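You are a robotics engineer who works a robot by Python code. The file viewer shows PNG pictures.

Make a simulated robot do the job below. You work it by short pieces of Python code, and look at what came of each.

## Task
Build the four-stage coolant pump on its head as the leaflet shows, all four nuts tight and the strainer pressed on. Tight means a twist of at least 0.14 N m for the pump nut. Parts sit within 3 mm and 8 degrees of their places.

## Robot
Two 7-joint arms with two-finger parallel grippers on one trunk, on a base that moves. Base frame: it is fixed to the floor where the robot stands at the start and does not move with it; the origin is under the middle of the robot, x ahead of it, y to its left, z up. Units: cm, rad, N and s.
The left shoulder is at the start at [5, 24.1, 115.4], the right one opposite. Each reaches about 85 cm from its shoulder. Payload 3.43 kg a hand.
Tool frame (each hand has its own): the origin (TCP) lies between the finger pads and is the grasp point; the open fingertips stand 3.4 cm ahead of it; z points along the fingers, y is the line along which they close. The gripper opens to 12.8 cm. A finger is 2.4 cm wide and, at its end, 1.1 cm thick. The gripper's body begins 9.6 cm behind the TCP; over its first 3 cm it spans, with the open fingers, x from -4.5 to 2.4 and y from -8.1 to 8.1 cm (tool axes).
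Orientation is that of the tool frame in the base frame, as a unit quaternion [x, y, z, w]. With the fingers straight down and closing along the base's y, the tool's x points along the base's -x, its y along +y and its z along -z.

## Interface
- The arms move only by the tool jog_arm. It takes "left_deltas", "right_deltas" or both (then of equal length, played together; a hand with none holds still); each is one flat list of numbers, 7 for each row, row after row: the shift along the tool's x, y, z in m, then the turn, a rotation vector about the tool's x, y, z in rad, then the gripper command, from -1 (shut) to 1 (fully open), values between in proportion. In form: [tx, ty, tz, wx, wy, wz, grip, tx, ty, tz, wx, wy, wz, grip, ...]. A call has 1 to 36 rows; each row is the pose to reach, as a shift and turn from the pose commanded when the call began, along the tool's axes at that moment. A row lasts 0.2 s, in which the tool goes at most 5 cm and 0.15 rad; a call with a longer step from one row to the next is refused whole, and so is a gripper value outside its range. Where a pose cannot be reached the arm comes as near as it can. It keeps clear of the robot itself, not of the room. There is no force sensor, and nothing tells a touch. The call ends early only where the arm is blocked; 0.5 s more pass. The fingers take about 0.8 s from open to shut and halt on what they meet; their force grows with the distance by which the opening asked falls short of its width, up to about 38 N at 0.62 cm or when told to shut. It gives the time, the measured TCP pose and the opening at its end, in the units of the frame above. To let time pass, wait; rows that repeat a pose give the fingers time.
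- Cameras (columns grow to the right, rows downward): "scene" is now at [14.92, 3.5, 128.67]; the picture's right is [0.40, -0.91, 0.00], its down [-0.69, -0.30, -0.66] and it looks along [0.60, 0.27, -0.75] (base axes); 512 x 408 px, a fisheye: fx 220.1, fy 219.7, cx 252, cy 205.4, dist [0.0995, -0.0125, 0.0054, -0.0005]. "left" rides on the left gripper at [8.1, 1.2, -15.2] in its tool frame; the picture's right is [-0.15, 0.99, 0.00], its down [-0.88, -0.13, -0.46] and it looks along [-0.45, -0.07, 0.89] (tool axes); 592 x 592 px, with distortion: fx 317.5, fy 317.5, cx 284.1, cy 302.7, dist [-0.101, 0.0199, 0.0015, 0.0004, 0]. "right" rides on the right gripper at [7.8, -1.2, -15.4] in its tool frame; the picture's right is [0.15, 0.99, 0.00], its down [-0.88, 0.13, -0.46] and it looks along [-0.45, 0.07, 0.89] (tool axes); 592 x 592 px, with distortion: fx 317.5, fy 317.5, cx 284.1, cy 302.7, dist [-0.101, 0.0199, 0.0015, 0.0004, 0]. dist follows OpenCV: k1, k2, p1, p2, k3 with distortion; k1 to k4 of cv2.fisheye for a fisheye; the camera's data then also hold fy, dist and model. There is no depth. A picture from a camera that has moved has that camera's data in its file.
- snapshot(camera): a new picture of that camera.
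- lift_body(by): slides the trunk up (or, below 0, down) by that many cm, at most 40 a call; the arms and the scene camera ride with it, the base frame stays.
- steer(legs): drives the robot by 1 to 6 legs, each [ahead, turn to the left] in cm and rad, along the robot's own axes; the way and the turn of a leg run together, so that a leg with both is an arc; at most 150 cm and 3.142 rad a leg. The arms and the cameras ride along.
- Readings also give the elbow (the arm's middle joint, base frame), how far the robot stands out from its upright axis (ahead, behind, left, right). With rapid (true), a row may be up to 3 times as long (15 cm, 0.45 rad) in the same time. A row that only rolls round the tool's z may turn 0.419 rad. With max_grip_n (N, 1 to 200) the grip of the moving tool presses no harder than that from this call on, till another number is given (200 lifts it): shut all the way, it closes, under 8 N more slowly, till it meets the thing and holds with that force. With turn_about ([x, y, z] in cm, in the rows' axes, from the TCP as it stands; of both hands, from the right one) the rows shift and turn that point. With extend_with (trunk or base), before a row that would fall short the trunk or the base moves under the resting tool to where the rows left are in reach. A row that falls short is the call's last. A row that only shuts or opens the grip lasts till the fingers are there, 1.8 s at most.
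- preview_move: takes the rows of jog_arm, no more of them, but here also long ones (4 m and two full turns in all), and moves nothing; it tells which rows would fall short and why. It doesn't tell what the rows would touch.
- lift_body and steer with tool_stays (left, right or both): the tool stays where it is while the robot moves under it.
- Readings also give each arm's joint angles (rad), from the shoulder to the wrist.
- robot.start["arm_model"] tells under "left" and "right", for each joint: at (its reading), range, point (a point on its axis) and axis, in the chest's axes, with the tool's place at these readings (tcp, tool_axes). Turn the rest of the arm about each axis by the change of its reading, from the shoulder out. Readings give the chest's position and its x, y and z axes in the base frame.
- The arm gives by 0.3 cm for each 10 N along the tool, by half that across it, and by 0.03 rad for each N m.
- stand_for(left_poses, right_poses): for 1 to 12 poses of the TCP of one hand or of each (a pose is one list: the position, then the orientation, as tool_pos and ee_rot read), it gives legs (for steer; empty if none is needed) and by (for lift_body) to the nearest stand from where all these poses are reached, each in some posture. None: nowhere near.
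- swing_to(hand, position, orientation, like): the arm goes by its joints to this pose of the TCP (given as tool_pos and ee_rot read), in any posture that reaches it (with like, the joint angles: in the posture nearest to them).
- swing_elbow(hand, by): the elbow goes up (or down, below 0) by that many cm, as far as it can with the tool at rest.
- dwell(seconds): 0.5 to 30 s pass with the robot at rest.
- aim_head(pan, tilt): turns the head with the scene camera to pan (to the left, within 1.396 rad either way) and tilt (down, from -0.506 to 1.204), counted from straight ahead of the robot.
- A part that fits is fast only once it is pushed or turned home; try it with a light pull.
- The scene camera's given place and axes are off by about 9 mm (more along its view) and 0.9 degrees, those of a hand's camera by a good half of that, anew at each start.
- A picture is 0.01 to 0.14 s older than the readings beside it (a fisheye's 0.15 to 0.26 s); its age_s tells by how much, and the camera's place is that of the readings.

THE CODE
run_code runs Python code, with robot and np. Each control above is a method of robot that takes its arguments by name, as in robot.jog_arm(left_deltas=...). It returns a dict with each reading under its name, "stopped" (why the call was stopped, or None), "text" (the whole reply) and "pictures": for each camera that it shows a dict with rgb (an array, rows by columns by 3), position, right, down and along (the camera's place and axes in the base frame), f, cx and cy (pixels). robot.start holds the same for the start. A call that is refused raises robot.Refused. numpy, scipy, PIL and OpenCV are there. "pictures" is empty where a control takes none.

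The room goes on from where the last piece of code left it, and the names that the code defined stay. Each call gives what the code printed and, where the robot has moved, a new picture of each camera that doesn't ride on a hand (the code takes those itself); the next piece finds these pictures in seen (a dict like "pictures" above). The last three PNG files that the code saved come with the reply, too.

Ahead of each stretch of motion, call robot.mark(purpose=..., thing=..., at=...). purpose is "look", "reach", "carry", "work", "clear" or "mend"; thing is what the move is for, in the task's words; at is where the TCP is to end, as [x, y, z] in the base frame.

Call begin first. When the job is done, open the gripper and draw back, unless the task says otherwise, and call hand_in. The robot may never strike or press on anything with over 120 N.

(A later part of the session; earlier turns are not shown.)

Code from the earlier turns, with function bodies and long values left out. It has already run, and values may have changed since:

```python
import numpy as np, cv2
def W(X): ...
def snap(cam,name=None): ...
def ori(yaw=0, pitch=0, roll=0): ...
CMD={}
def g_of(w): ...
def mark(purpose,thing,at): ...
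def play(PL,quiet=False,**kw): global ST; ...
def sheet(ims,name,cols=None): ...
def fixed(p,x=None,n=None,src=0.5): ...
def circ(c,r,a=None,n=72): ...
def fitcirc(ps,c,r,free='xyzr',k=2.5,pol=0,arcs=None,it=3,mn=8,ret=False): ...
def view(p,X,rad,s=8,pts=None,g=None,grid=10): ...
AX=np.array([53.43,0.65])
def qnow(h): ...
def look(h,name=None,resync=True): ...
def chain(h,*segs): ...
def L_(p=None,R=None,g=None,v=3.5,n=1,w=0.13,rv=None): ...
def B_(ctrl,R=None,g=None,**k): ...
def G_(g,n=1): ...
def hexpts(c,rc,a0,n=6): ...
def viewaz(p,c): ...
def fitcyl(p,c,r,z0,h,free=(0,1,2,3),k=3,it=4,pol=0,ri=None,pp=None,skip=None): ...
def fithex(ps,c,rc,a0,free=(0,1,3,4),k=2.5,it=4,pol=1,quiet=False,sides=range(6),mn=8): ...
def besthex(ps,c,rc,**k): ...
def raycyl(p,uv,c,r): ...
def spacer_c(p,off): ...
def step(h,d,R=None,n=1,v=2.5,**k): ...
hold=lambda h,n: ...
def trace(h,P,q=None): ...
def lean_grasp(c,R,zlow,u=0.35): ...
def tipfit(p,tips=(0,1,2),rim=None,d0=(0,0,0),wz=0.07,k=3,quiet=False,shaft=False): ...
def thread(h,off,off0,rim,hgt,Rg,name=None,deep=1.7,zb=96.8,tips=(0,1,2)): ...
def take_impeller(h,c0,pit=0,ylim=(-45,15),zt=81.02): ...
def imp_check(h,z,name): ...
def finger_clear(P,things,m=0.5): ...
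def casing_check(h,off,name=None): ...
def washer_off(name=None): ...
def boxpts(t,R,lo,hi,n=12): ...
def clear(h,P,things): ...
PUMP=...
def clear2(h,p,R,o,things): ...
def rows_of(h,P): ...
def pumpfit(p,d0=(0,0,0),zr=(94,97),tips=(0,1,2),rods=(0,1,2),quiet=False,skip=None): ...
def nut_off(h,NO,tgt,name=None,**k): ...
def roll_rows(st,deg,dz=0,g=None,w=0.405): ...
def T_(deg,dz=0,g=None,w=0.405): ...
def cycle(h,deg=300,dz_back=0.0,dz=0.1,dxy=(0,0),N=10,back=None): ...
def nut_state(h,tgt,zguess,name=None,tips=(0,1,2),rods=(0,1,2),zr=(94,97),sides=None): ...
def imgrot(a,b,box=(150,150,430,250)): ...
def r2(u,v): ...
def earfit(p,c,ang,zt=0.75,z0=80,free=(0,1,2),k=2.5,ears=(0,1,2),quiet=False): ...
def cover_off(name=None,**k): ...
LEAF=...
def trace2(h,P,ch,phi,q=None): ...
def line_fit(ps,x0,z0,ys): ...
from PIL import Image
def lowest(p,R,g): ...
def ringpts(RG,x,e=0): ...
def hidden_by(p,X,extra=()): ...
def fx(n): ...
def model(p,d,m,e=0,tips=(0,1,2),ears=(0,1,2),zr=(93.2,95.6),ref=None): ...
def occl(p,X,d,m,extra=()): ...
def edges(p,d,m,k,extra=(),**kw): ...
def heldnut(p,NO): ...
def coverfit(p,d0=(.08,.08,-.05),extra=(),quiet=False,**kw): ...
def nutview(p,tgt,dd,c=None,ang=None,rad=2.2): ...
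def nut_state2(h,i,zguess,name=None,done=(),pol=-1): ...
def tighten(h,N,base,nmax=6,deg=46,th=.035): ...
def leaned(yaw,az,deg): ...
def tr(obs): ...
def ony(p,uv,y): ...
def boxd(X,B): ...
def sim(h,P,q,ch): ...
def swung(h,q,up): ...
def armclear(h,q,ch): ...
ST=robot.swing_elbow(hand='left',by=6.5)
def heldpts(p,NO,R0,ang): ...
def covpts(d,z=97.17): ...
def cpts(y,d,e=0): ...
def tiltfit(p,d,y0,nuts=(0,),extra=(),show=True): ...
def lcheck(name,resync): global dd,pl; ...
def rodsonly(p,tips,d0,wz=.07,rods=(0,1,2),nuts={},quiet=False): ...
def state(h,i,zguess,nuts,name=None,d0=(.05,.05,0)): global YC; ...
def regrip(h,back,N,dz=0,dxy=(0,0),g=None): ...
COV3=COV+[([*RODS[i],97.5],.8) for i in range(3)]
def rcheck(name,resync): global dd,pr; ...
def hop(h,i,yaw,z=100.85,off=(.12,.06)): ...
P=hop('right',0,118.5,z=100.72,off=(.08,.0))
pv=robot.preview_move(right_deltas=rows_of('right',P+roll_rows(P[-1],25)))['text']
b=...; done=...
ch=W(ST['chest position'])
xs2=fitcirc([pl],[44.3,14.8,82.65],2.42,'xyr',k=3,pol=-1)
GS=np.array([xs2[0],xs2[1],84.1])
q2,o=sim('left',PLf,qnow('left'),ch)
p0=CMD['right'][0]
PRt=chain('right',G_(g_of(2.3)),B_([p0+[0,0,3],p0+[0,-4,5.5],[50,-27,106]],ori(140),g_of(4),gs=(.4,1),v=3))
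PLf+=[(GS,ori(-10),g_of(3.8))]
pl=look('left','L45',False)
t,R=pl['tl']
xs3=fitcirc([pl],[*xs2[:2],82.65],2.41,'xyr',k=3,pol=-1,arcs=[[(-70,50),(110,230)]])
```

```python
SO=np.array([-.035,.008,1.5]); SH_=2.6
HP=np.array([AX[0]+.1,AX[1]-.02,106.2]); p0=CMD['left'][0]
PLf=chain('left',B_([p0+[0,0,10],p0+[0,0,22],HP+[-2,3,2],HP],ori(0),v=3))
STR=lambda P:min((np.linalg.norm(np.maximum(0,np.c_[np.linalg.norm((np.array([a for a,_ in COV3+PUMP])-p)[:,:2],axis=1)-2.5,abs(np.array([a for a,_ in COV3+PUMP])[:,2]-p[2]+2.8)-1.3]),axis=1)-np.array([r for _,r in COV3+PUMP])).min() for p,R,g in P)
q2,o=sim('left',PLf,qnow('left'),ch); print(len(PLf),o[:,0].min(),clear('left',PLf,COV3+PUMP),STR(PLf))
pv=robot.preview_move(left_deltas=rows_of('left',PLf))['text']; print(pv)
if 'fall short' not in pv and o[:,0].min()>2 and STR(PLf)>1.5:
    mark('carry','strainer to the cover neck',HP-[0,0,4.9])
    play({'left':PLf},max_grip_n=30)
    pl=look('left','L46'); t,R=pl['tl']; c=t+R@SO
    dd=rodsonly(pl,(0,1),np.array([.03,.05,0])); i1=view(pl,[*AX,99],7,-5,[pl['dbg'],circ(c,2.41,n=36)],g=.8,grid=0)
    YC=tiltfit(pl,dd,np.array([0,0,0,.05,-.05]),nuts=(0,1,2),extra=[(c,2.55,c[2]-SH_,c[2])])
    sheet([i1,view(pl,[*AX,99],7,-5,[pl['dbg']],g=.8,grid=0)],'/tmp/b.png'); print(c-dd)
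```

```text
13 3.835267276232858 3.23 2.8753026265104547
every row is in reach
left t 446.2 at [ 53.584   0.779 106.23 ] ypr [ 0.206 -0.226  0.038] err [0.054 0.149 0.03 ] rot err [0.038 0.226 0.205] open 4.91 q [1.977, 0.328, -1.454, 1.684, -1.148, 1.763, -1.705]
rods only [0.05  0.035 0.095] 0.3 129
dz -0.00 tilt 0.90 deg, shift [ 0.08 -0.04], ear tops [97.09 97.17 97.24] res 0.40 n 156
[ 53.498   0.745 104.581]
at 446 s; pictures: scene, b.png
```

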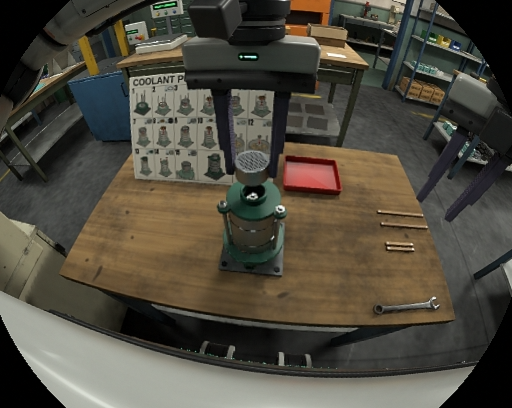

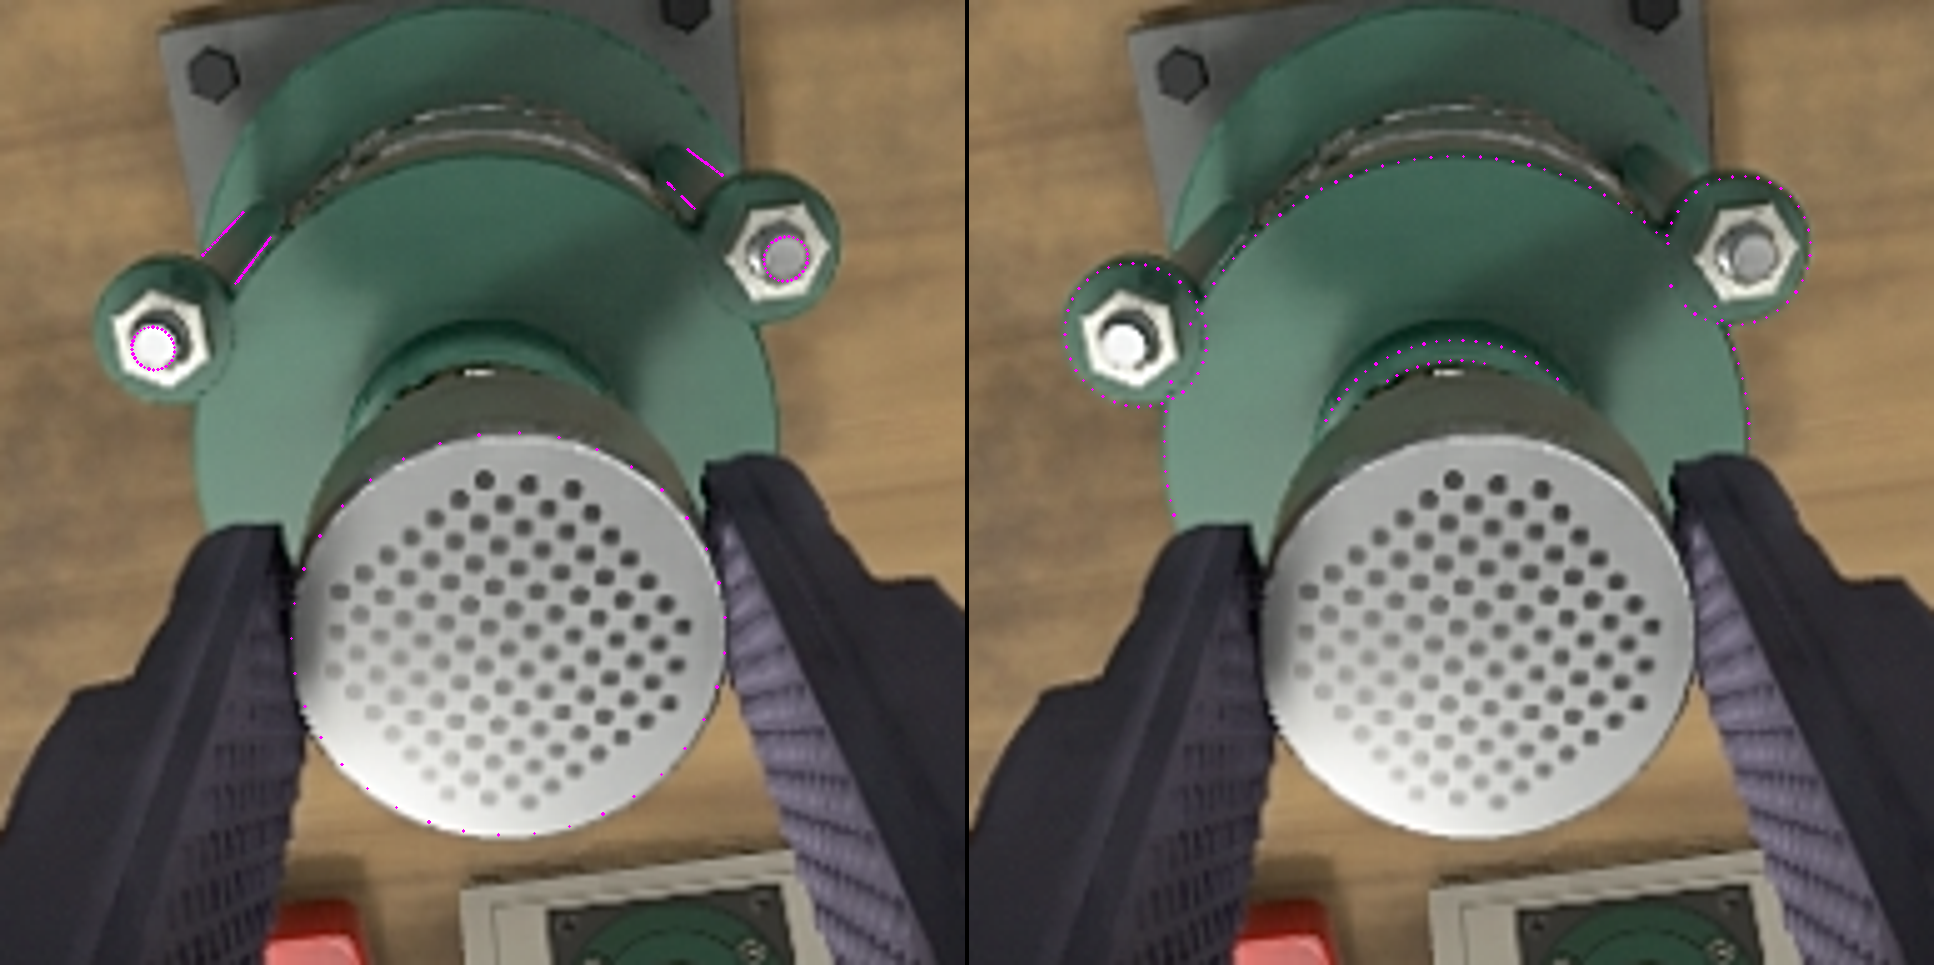

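```python
NC=AX+[.09,-.06]
step('left',[0,-.155,-3.2],n=4,max_grip_n=30)
def scheck(name,resync):
    global pl,dd
    pl=look('left',name,resync); t,R=pl['tl']; c0=t+R@SO
    x=fitcirc([pl],c0,2.414,'xyz',k=3,pol=-1,arcs=[[(-70,70),(110,250)]],ret=True)
    x2=fitcirc([pl],t+R@[0,0,1.45],2.414,'xy',k=3,pol=-1,arcs=[[(-70,70),(110,250)]],ret=True)
    dd=rodsonly(pl,(0,1),np.array([.03,.05,0]))
    print('in tool',(R.T@(x[:3]-t)).round(2),'off',(x2[:2]-dd[:2]-NC).round(2),'top z',round(x2[2]-dd[2],2),'(free fit %.2f)'%(x[2]-dd[2]),'tcp z',round(t[2],2),'cmd',round(CMD['left'][0][2],2),'open',pl['open'])
    s=fixed(snap('scene'))
    sheet([view(pl,[*AX,98.5],6.5,-5,[pl['dbg'],circ(x2[:3],2.414,n=36),circ([*(NC+dd[:2]),97.12+dd[2]],2.48,np.arange(120,241,8.))],g=.7,grid=0),view(s,[*AX,97.5],7,-9,None,g=.7,grid=0)],'/tmp/b.png')
    return x2[:2]-dd[:2]-NC,x2[2]-dd[2]
o,zt=scheck('L47',True)
```

```text
left t 447.4 at [ 53.728   0.645 102.88 ] ypr [ 0.206 -0.226  0.038] err [ 0.207  0.031 -0.097] rot err [-0.075 -0.091  0.065] open 4.91 q [1.941, 0.339, -1.503, 1.735, -1.19, 1.698, -1.691]
rods only [ 0.051  0.072 -0.053] 0.17 135
in tool [-0.05 -0.    1.49] off [ 0.11 -0.02] top z 101.5 (free fit 101.46) tcp z 102.89 cmd 102.89 open 4.91
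at 447 s; pictures: scene
```

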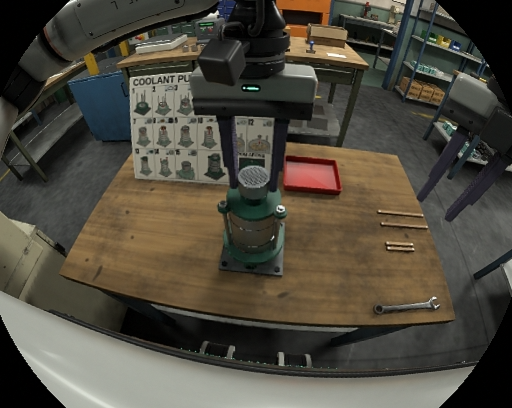

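View /tmp/b.png

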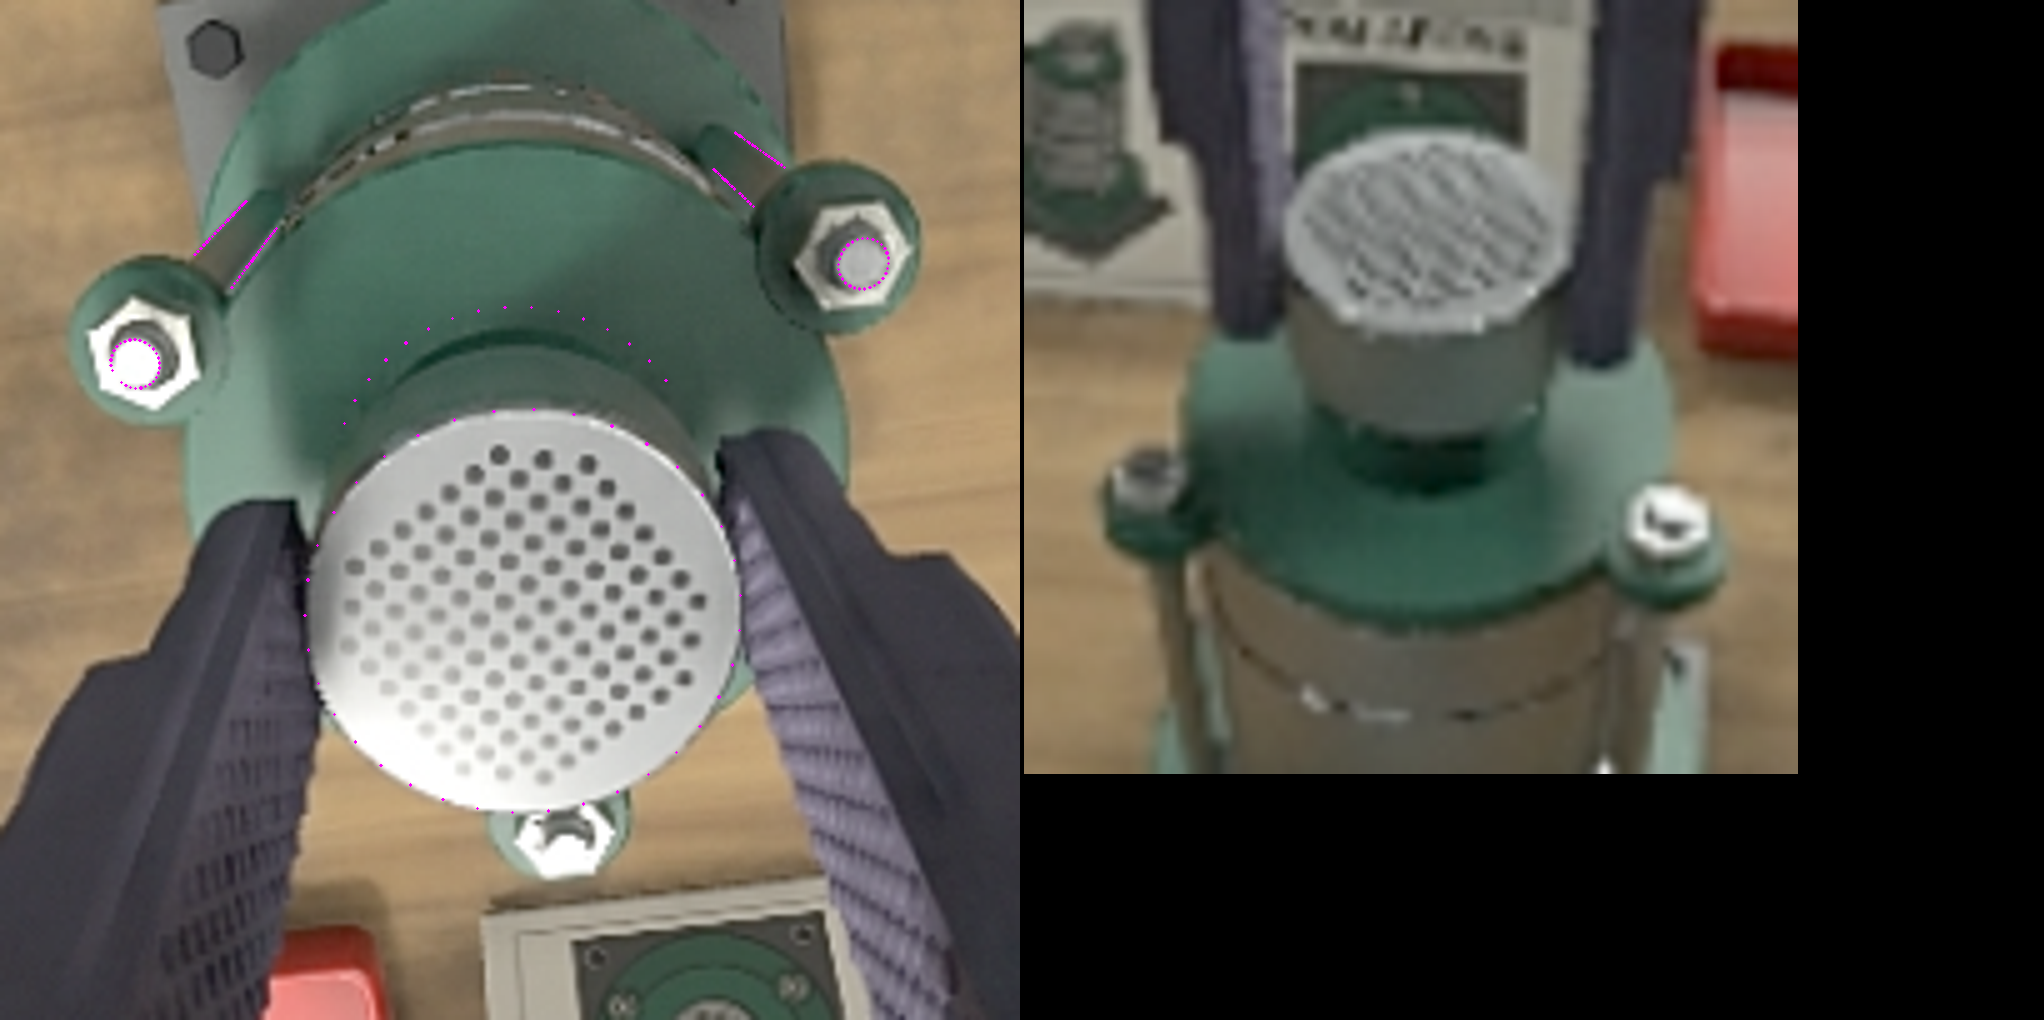

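```python
p0=CMD['left'][0]; ZFREE=p0[2]
mark('work','press the strainer onto the neck',p0+[-.1,.02,-1.76])
play({'left':chain('left',L_(p0+[-.1,.02,-.2]),L_(p0+[-.1,.02,-1.3],n=4))},max_grip_n=200)
o,zt=scheck('L48',False)
```

```text
left t 448.6 at [ 53.52    0.684 101.64 ] ypr [ 0.206 -0.226  0.038] err [-0.032  0.026  0.047] rot err [ 0.063 -0.086 -0.03 ] open 4.88 q [1.918, 0.344, -1.515, 1.759, -1.211, 1.676, -1.681]
rods only [-0.052  0.05   0.106] 0.19 148
in tool [-0.06  0.    1.5 ] off [ 0.   -0.01] top z 100.1 (free fit 100.05) tcp z 101.66 cmd 101.59 open 4.88
at 449 s; pictures: scene
```

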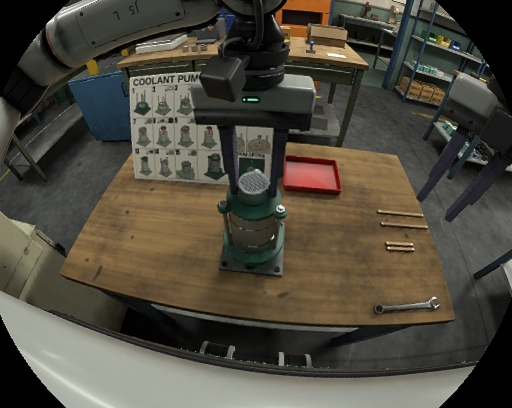

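```python
step('left',[0,0,-1.05],n=4,max_grip_n=200)
o,zt=scheck('L49',False)
```

```text
left t 449.8 at [ 53.5     0.628 101.2  ] ypr [ 0.206 -0.094  0.132] err [-0.052 -0.031  0.657] rot err [ 0.158 -0.217 -0.03 ] open 4.88 q [1.909, 0.346, -1.52, 1.766, -1.223, 1.669, -1.677]
rods only [0.009 0.058 0.227] 0.28 151
in tool [-0.05  0.    1.49] off [0.   0.01] top z 99.54 (free fit 99.51) tcp z 101.22 cmd 100.54 open 4.88
at 450 s; pictures: scene
```

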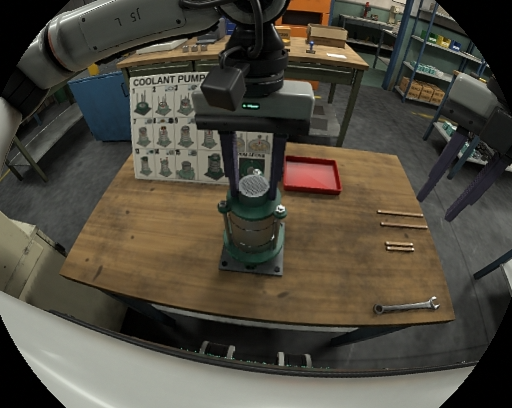

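View /tmp/b.png

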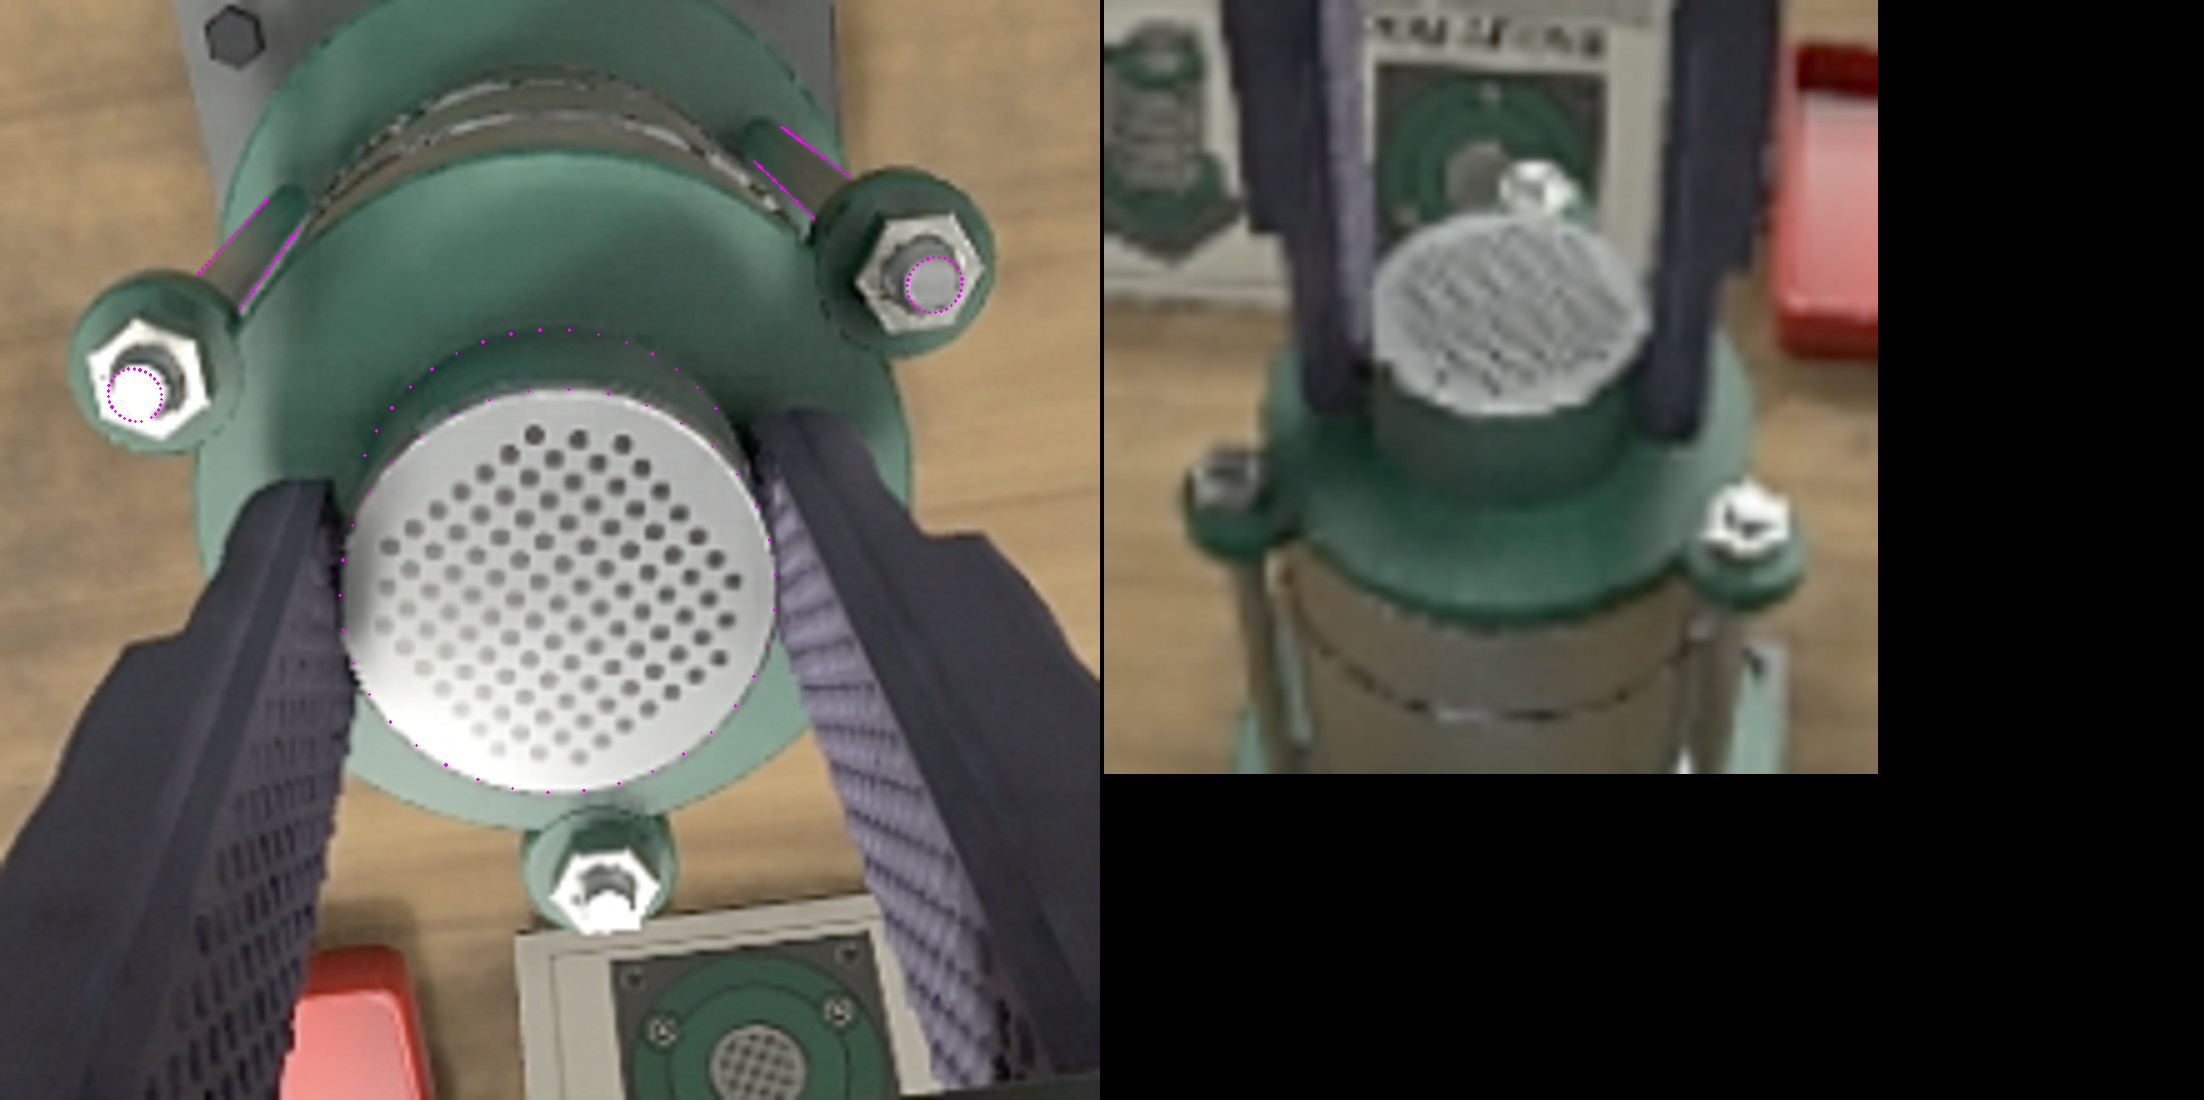

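```python
step('left',[0,0,-.55],n=3,max_grip_n=200)
o,zt=scheck('L50',False)
```

```text
left t 450.6 at [ 53.5     0.628 101.2  ] ypr [ 0.206 -0.094  0.132] err [-0.052 -0.031  1.207] rot err [ 0.158 -0.217 -0.03 ] open 4.88 q [1.908, 0.344, -1.52, 1.765, -1.225, 1.669, -1.679]
rods only [0.005 0.062 0.228] 0.25 151
in tool [-0.05  0.    1.49] off [0.   0.01] top z 99.54 (free fit 99.50) tcp z 101.22 cmd 99.99 open 4.88
at 451 s; pictures: scene
```

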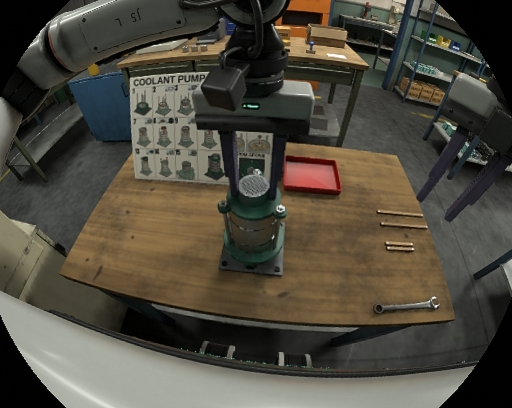

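```python
mark('work','light pull on the strainer',CMD['left'][0]+[0,0,1.7])
p0=CMD['left'][0]
play({'left':chain('left',L_(p0+[0,0,1.05],n=2))},max_grip_n=200,quiet=True)
play({'left':hold('left',2)+chain('left',L_(p0+[0,0,1.65],n=3))},max_grip_n=3)
o,zt=scheck('L51',False)
```

```text
left t 452.8 at [ 53.52    0.716 101.75 ] ypr [ 0.093 -0.207  0.151] err [-0.032  0.057  0.107] rot err [ 0.176 -0.104 -0.144] open 5.0 q [1.916, 0.342, -1.51, 1.759, -1.215, 1.681, -1.679]
rods only [-0.026  0.079  0.05 ] 0.19 143
in tool [-0.04 -0.    1.97] off [-0.12  0.04] top z 100.15 (free fit 99.63) tcp z 101.65 cmd 101.64 open 5.0
at 453 s; pictures: scene
```

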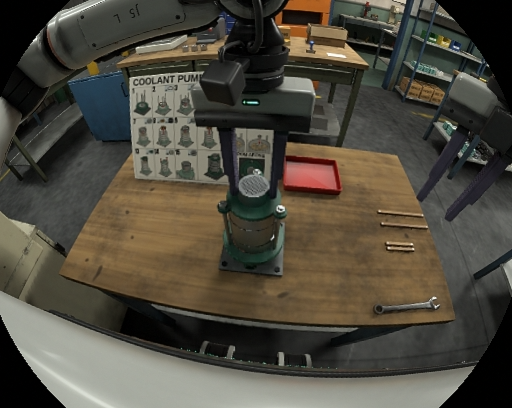

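View /tmp/b.png

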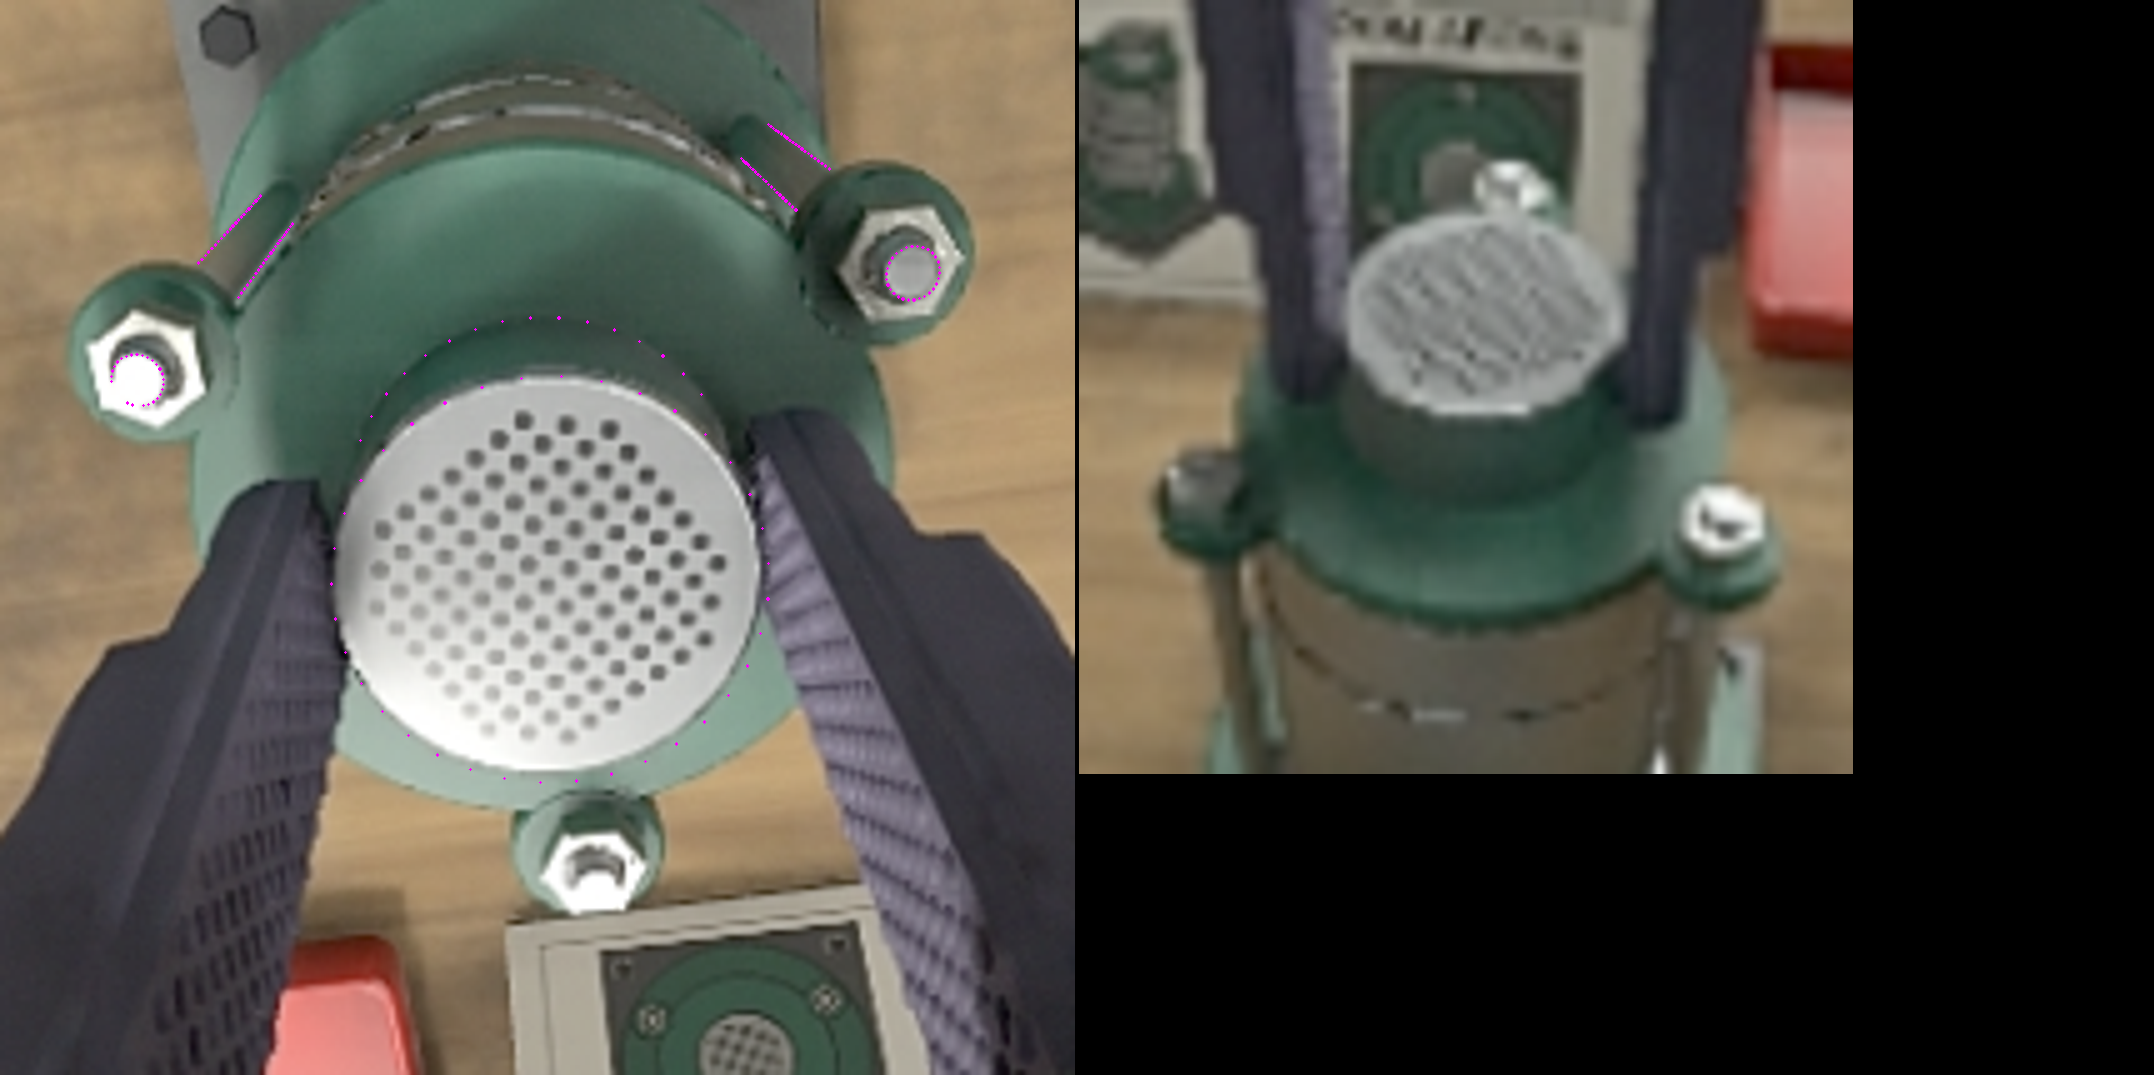

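```python
def topz(p):
    t,R=p['tl']; d=rodsonly(p,(0,1,2),np.array([.0,.06,0]),wz=.3,quiet=True)
    x=fitcirc([p],[*(NC+d[:2]),99.65+d[2]],2.414,'xyz',k=3,pol=-1,arcs=[[(-70,70),(110,250)]],ret=True)
    z=fitcirc([p],[*(NC+d[:2]),99.65+d[2]],2.414,'z',k=3,pol=-1,arcs=[[(-70,70),(110,250)]],ret=True)
    print('strainer top',(x[:3]-d-[*NC,0]).round(2),'on axis',round(z[2]-d[2],2),'in tool',round((R.T@(x[:3]-t))[2],2),'open',p['open'])
for n in('L48','L50','L51'): topz(fx(n))
p0=CMD['left'][0]
play({'left':hold('left',2)+chain('left',L_(p0+[0,0,.24],n=2))},max_grip_n=12)
pl=look('left','L52',False); topz(pl)
```

```text
strainer top [  0.02  -0.02 100.11] on axis 100.17 in tool 1.5 open 4.88
strainer top [ 0.02 -0.01 99.66] on axis 99.7 in tool 1.49 open 4.88
strainer top [ 0.01 -0.01 99.65] on axis 99.68 in tool 1.97 open 5.0
left t 453.7 at [ 53.526   0.735 101.8  ] ypr [ 0.205 -0.151 -0.207] err [-0.025  0.076 -0.083] rot err [-0.181 -0.161 -0.029] open 4.93 q [1.915, 0.347, -1.508, 1.761, -1.215, 1.679, -1.681]
strainer top [ 0.   -0.01 99.67] on axis 99.68 in tool 2.04 open 4.93
at 454 s; pictures: scene
```

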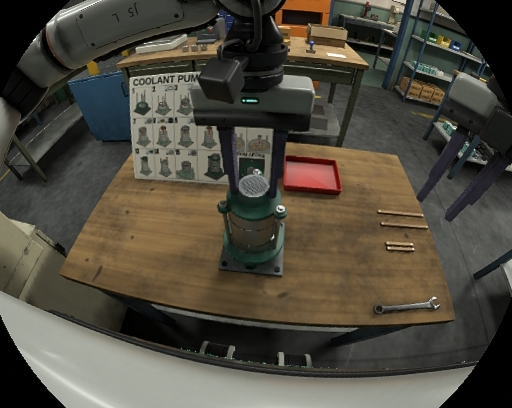

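```python
ch=W(ST['chest position']); p0=CMD['left'][0]; END=np.array([54,19,109.])
PLf=chain('left',G_(g_of(6.2)),B_([p0+[0,0,4],p0+[0,1,8],END],ori(0),g_of(8),gs=(.4,1),v=3))
q2,o=sim('left',PLf,qnow('left'),ch); print(len(PLf),o[:,0].min().round(1),clear('left',PLf,LEAF),clear('left',PLf,COV3))
pv=robot.preview_move(left_deltas=rows_of('left',PLf))['text']; print(pv)
if 'fall short' not in pv and o[:,0].min()>2:
    mark('clear','strainer',END)
    play({'left':PLf},max_grip_n=200)
    pl=look('left','L53'); pr=look('right','R60'); s=fixed(snap('scene','S9'))
    Image.fromarray(s['rgb']).resize((1280,1020),Image.LANCZOS).save('/tmp/a.png')
    Image.fromarray(pl['rgb']).resize((1184,1184),Image.LANCZOS).save('/tmp/c.png')
    view(s,[*AX,90],14,-7,None,g=.7,grid=0).save('/tmp/b.png')
```

```text
10 11.9 23.53 0.89
every row is in reach
left t 457.0 at [ 54.091  18.987 109.06 ] ypr [-0.021  0.094 -0.132] err [ 0.091 -0.013  0.06 ] rot err [-0.132 -0.094 -0.021] open 8.03 q [2.161, 0.845, -1.599, 1.841, -1.072, 1.85, -2.065]
at 457 s; pictures: scene, a.png, c.png, b.png
```

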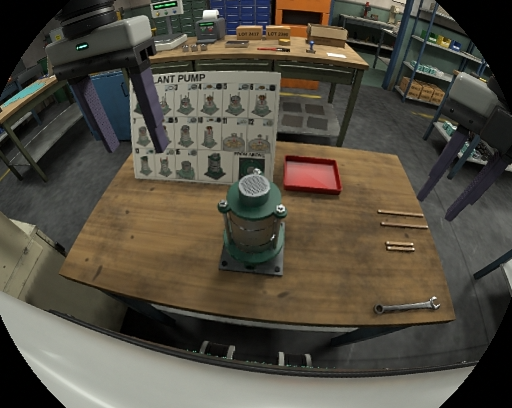

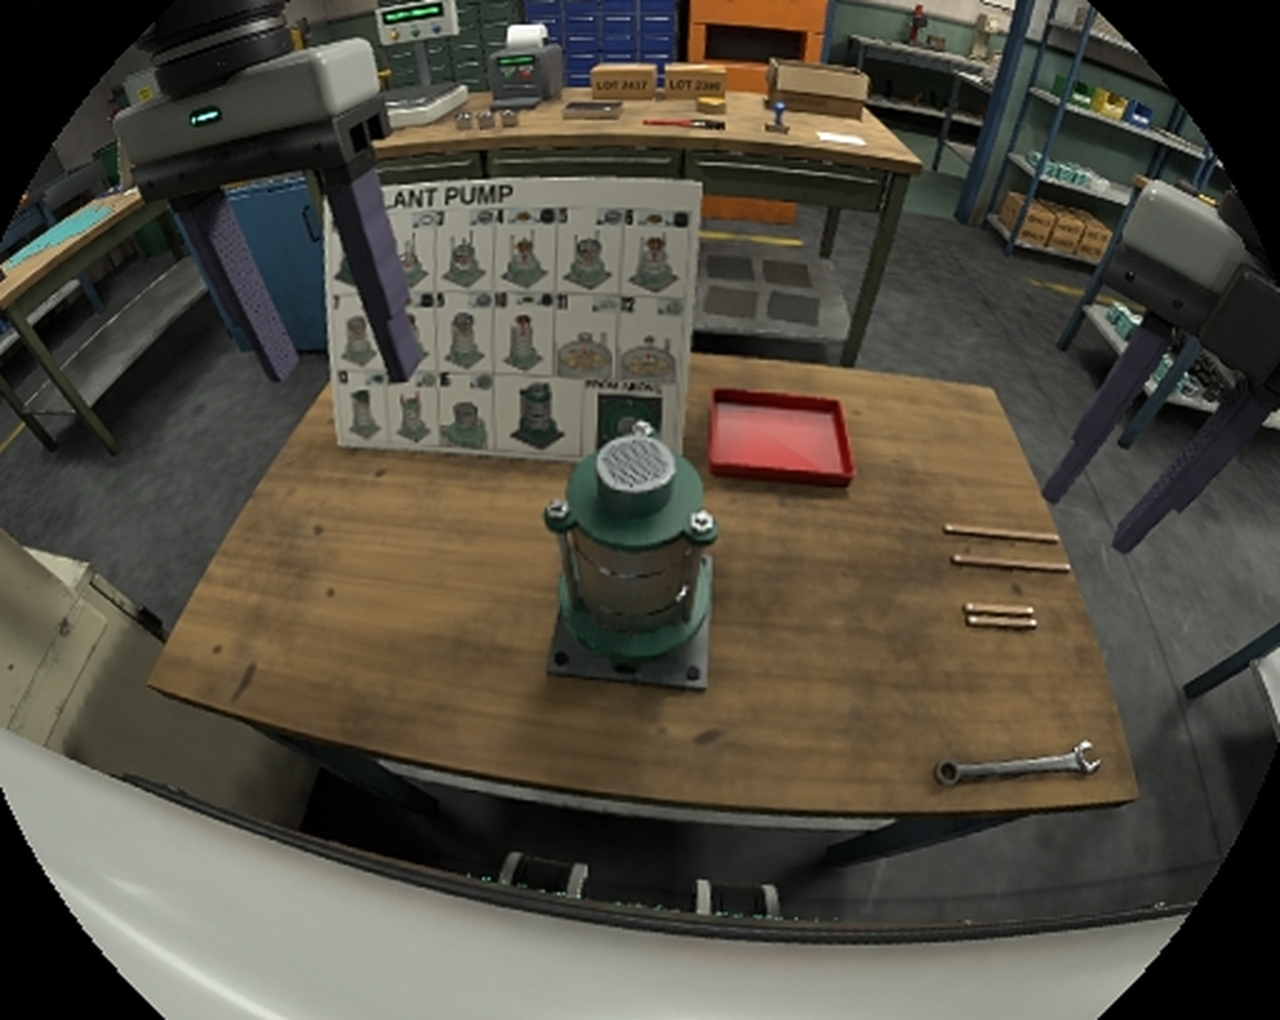

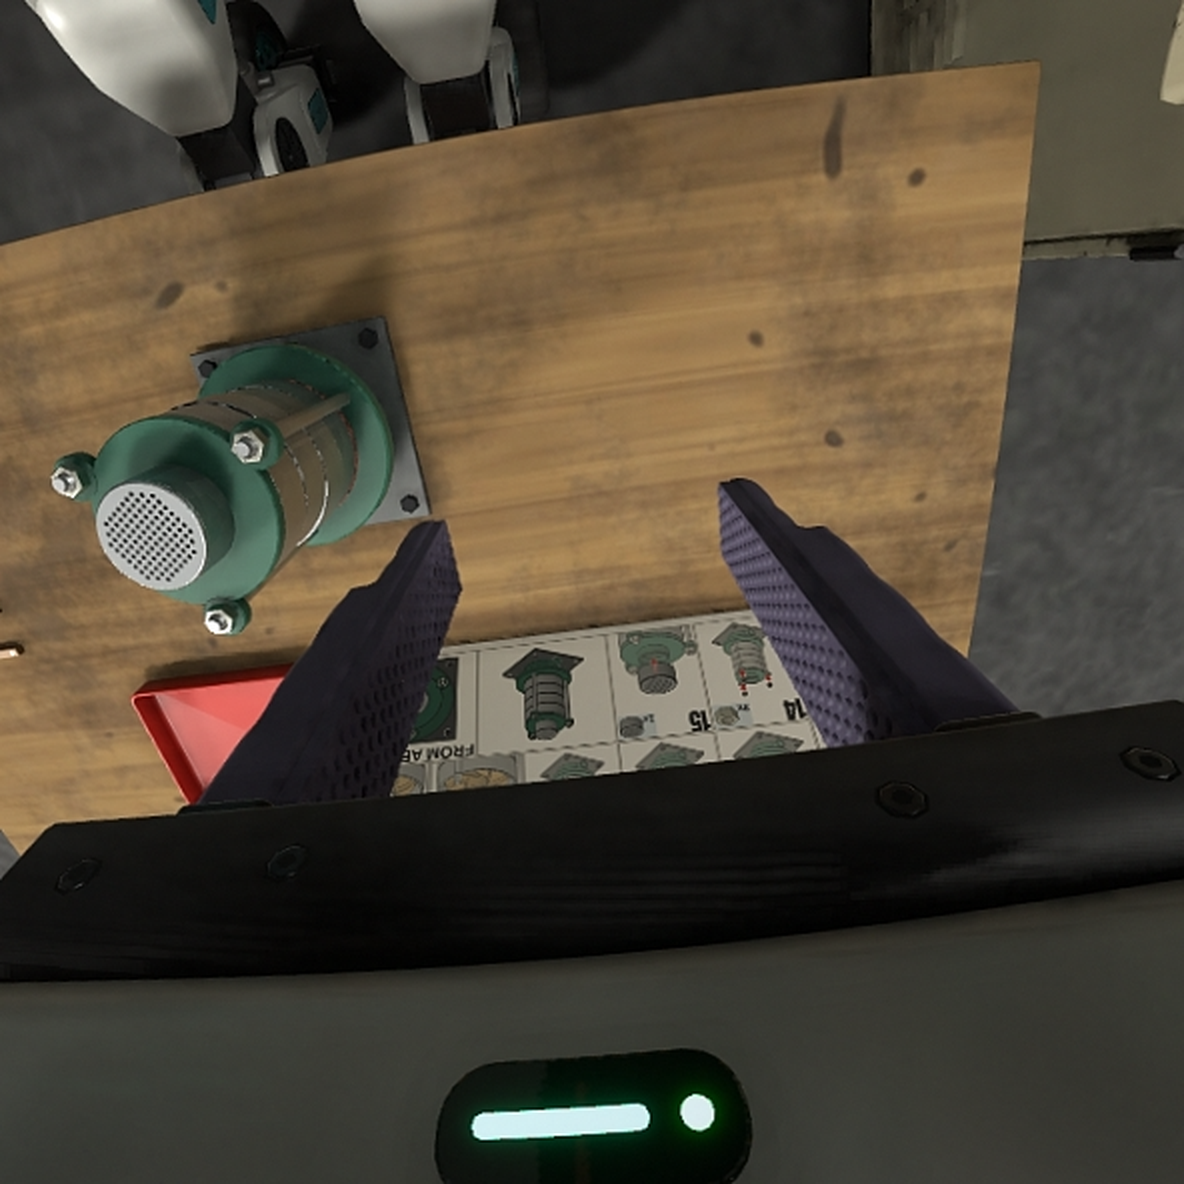

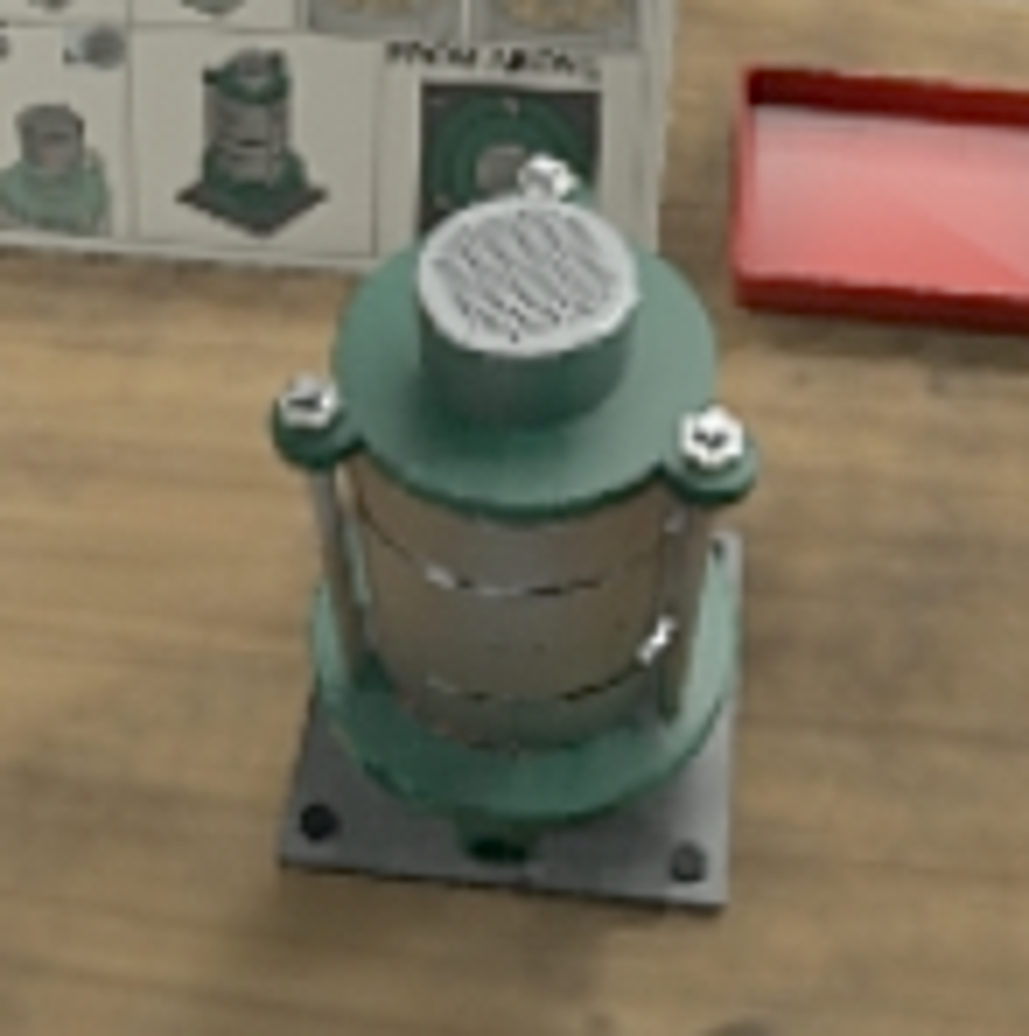

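```python
dd=rodsonly(pl,(0,1,2),np.array([.0,.06,0]))
YC=tiltfit(pl,dd,np.array([0,0,0,.08,-.05]),nuts=(0,1,2),extra=[(NC+dd[:2],2.55,97.1,99.7)])
x=fitcirc([pl],[*(NC+dd[:2]),99.68+dd[2]],2.414,'xyz',k=3,pol=-1); print('strainer top',(x[:3]-dd-[*AX,0]).round(2))
view(pl,[*AX,97.5],8,-7,[pl['dbg'],circ([*(NC+dd[:2]),97.12+dd[2]],2.48,np.arange(40,180,8.))],g=.7,grid=0).save('/tmp/a.png')
```

```text
rods only [ 0.101  0.007 -0.086] 0.17 175
dz 0.09 tilt 0.42 deg, shift [0.03 0.  ], ear tops [97.23 97.29 97.26] res 0.30 n 163
  circ [53.629  0.674 99.774  2.414] med res 0.15 90
strainer top [ 0.1   0.02 99.86]
at 457 s; pictures: a.png
```

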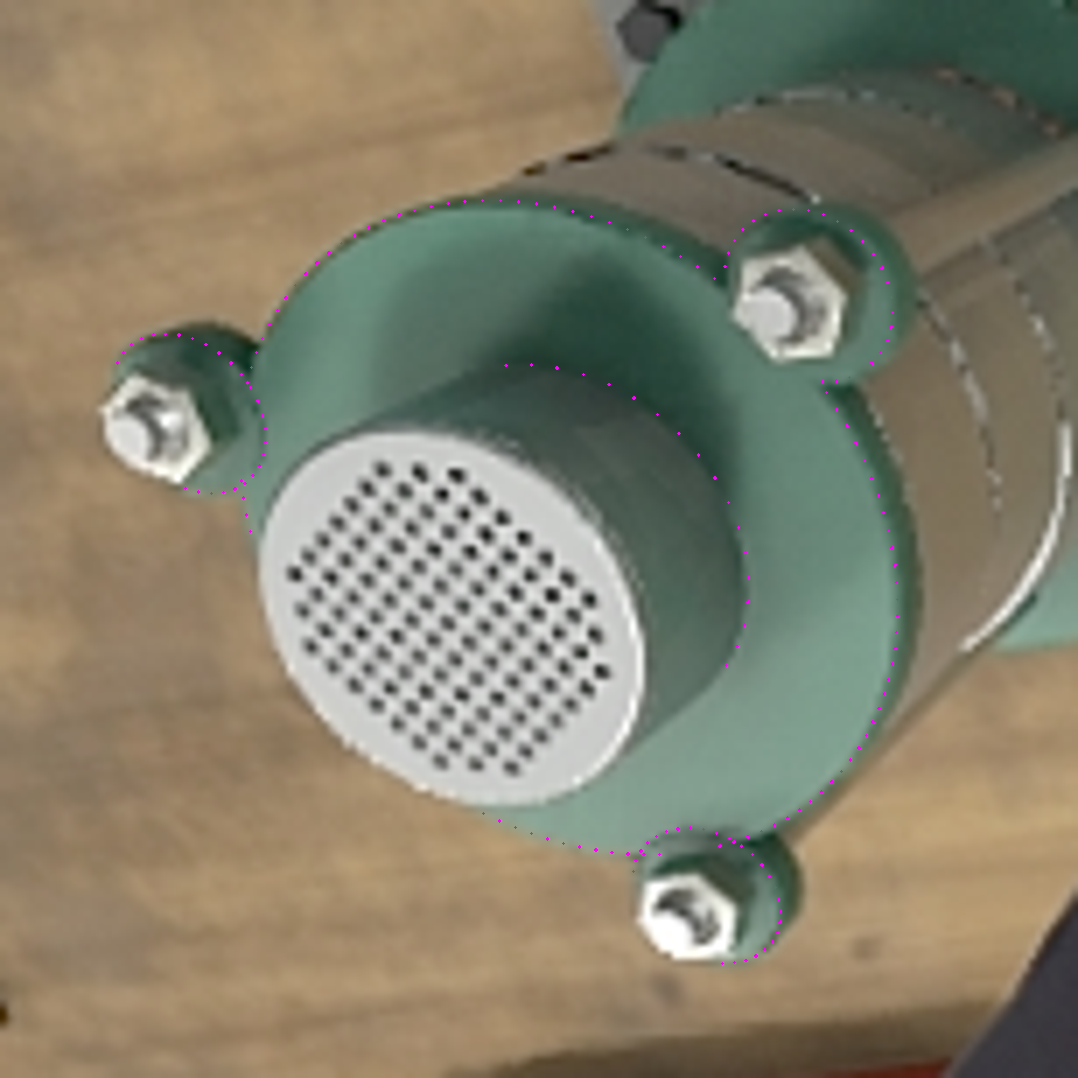

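Request:
hand_in()

```text
Handed in.
```

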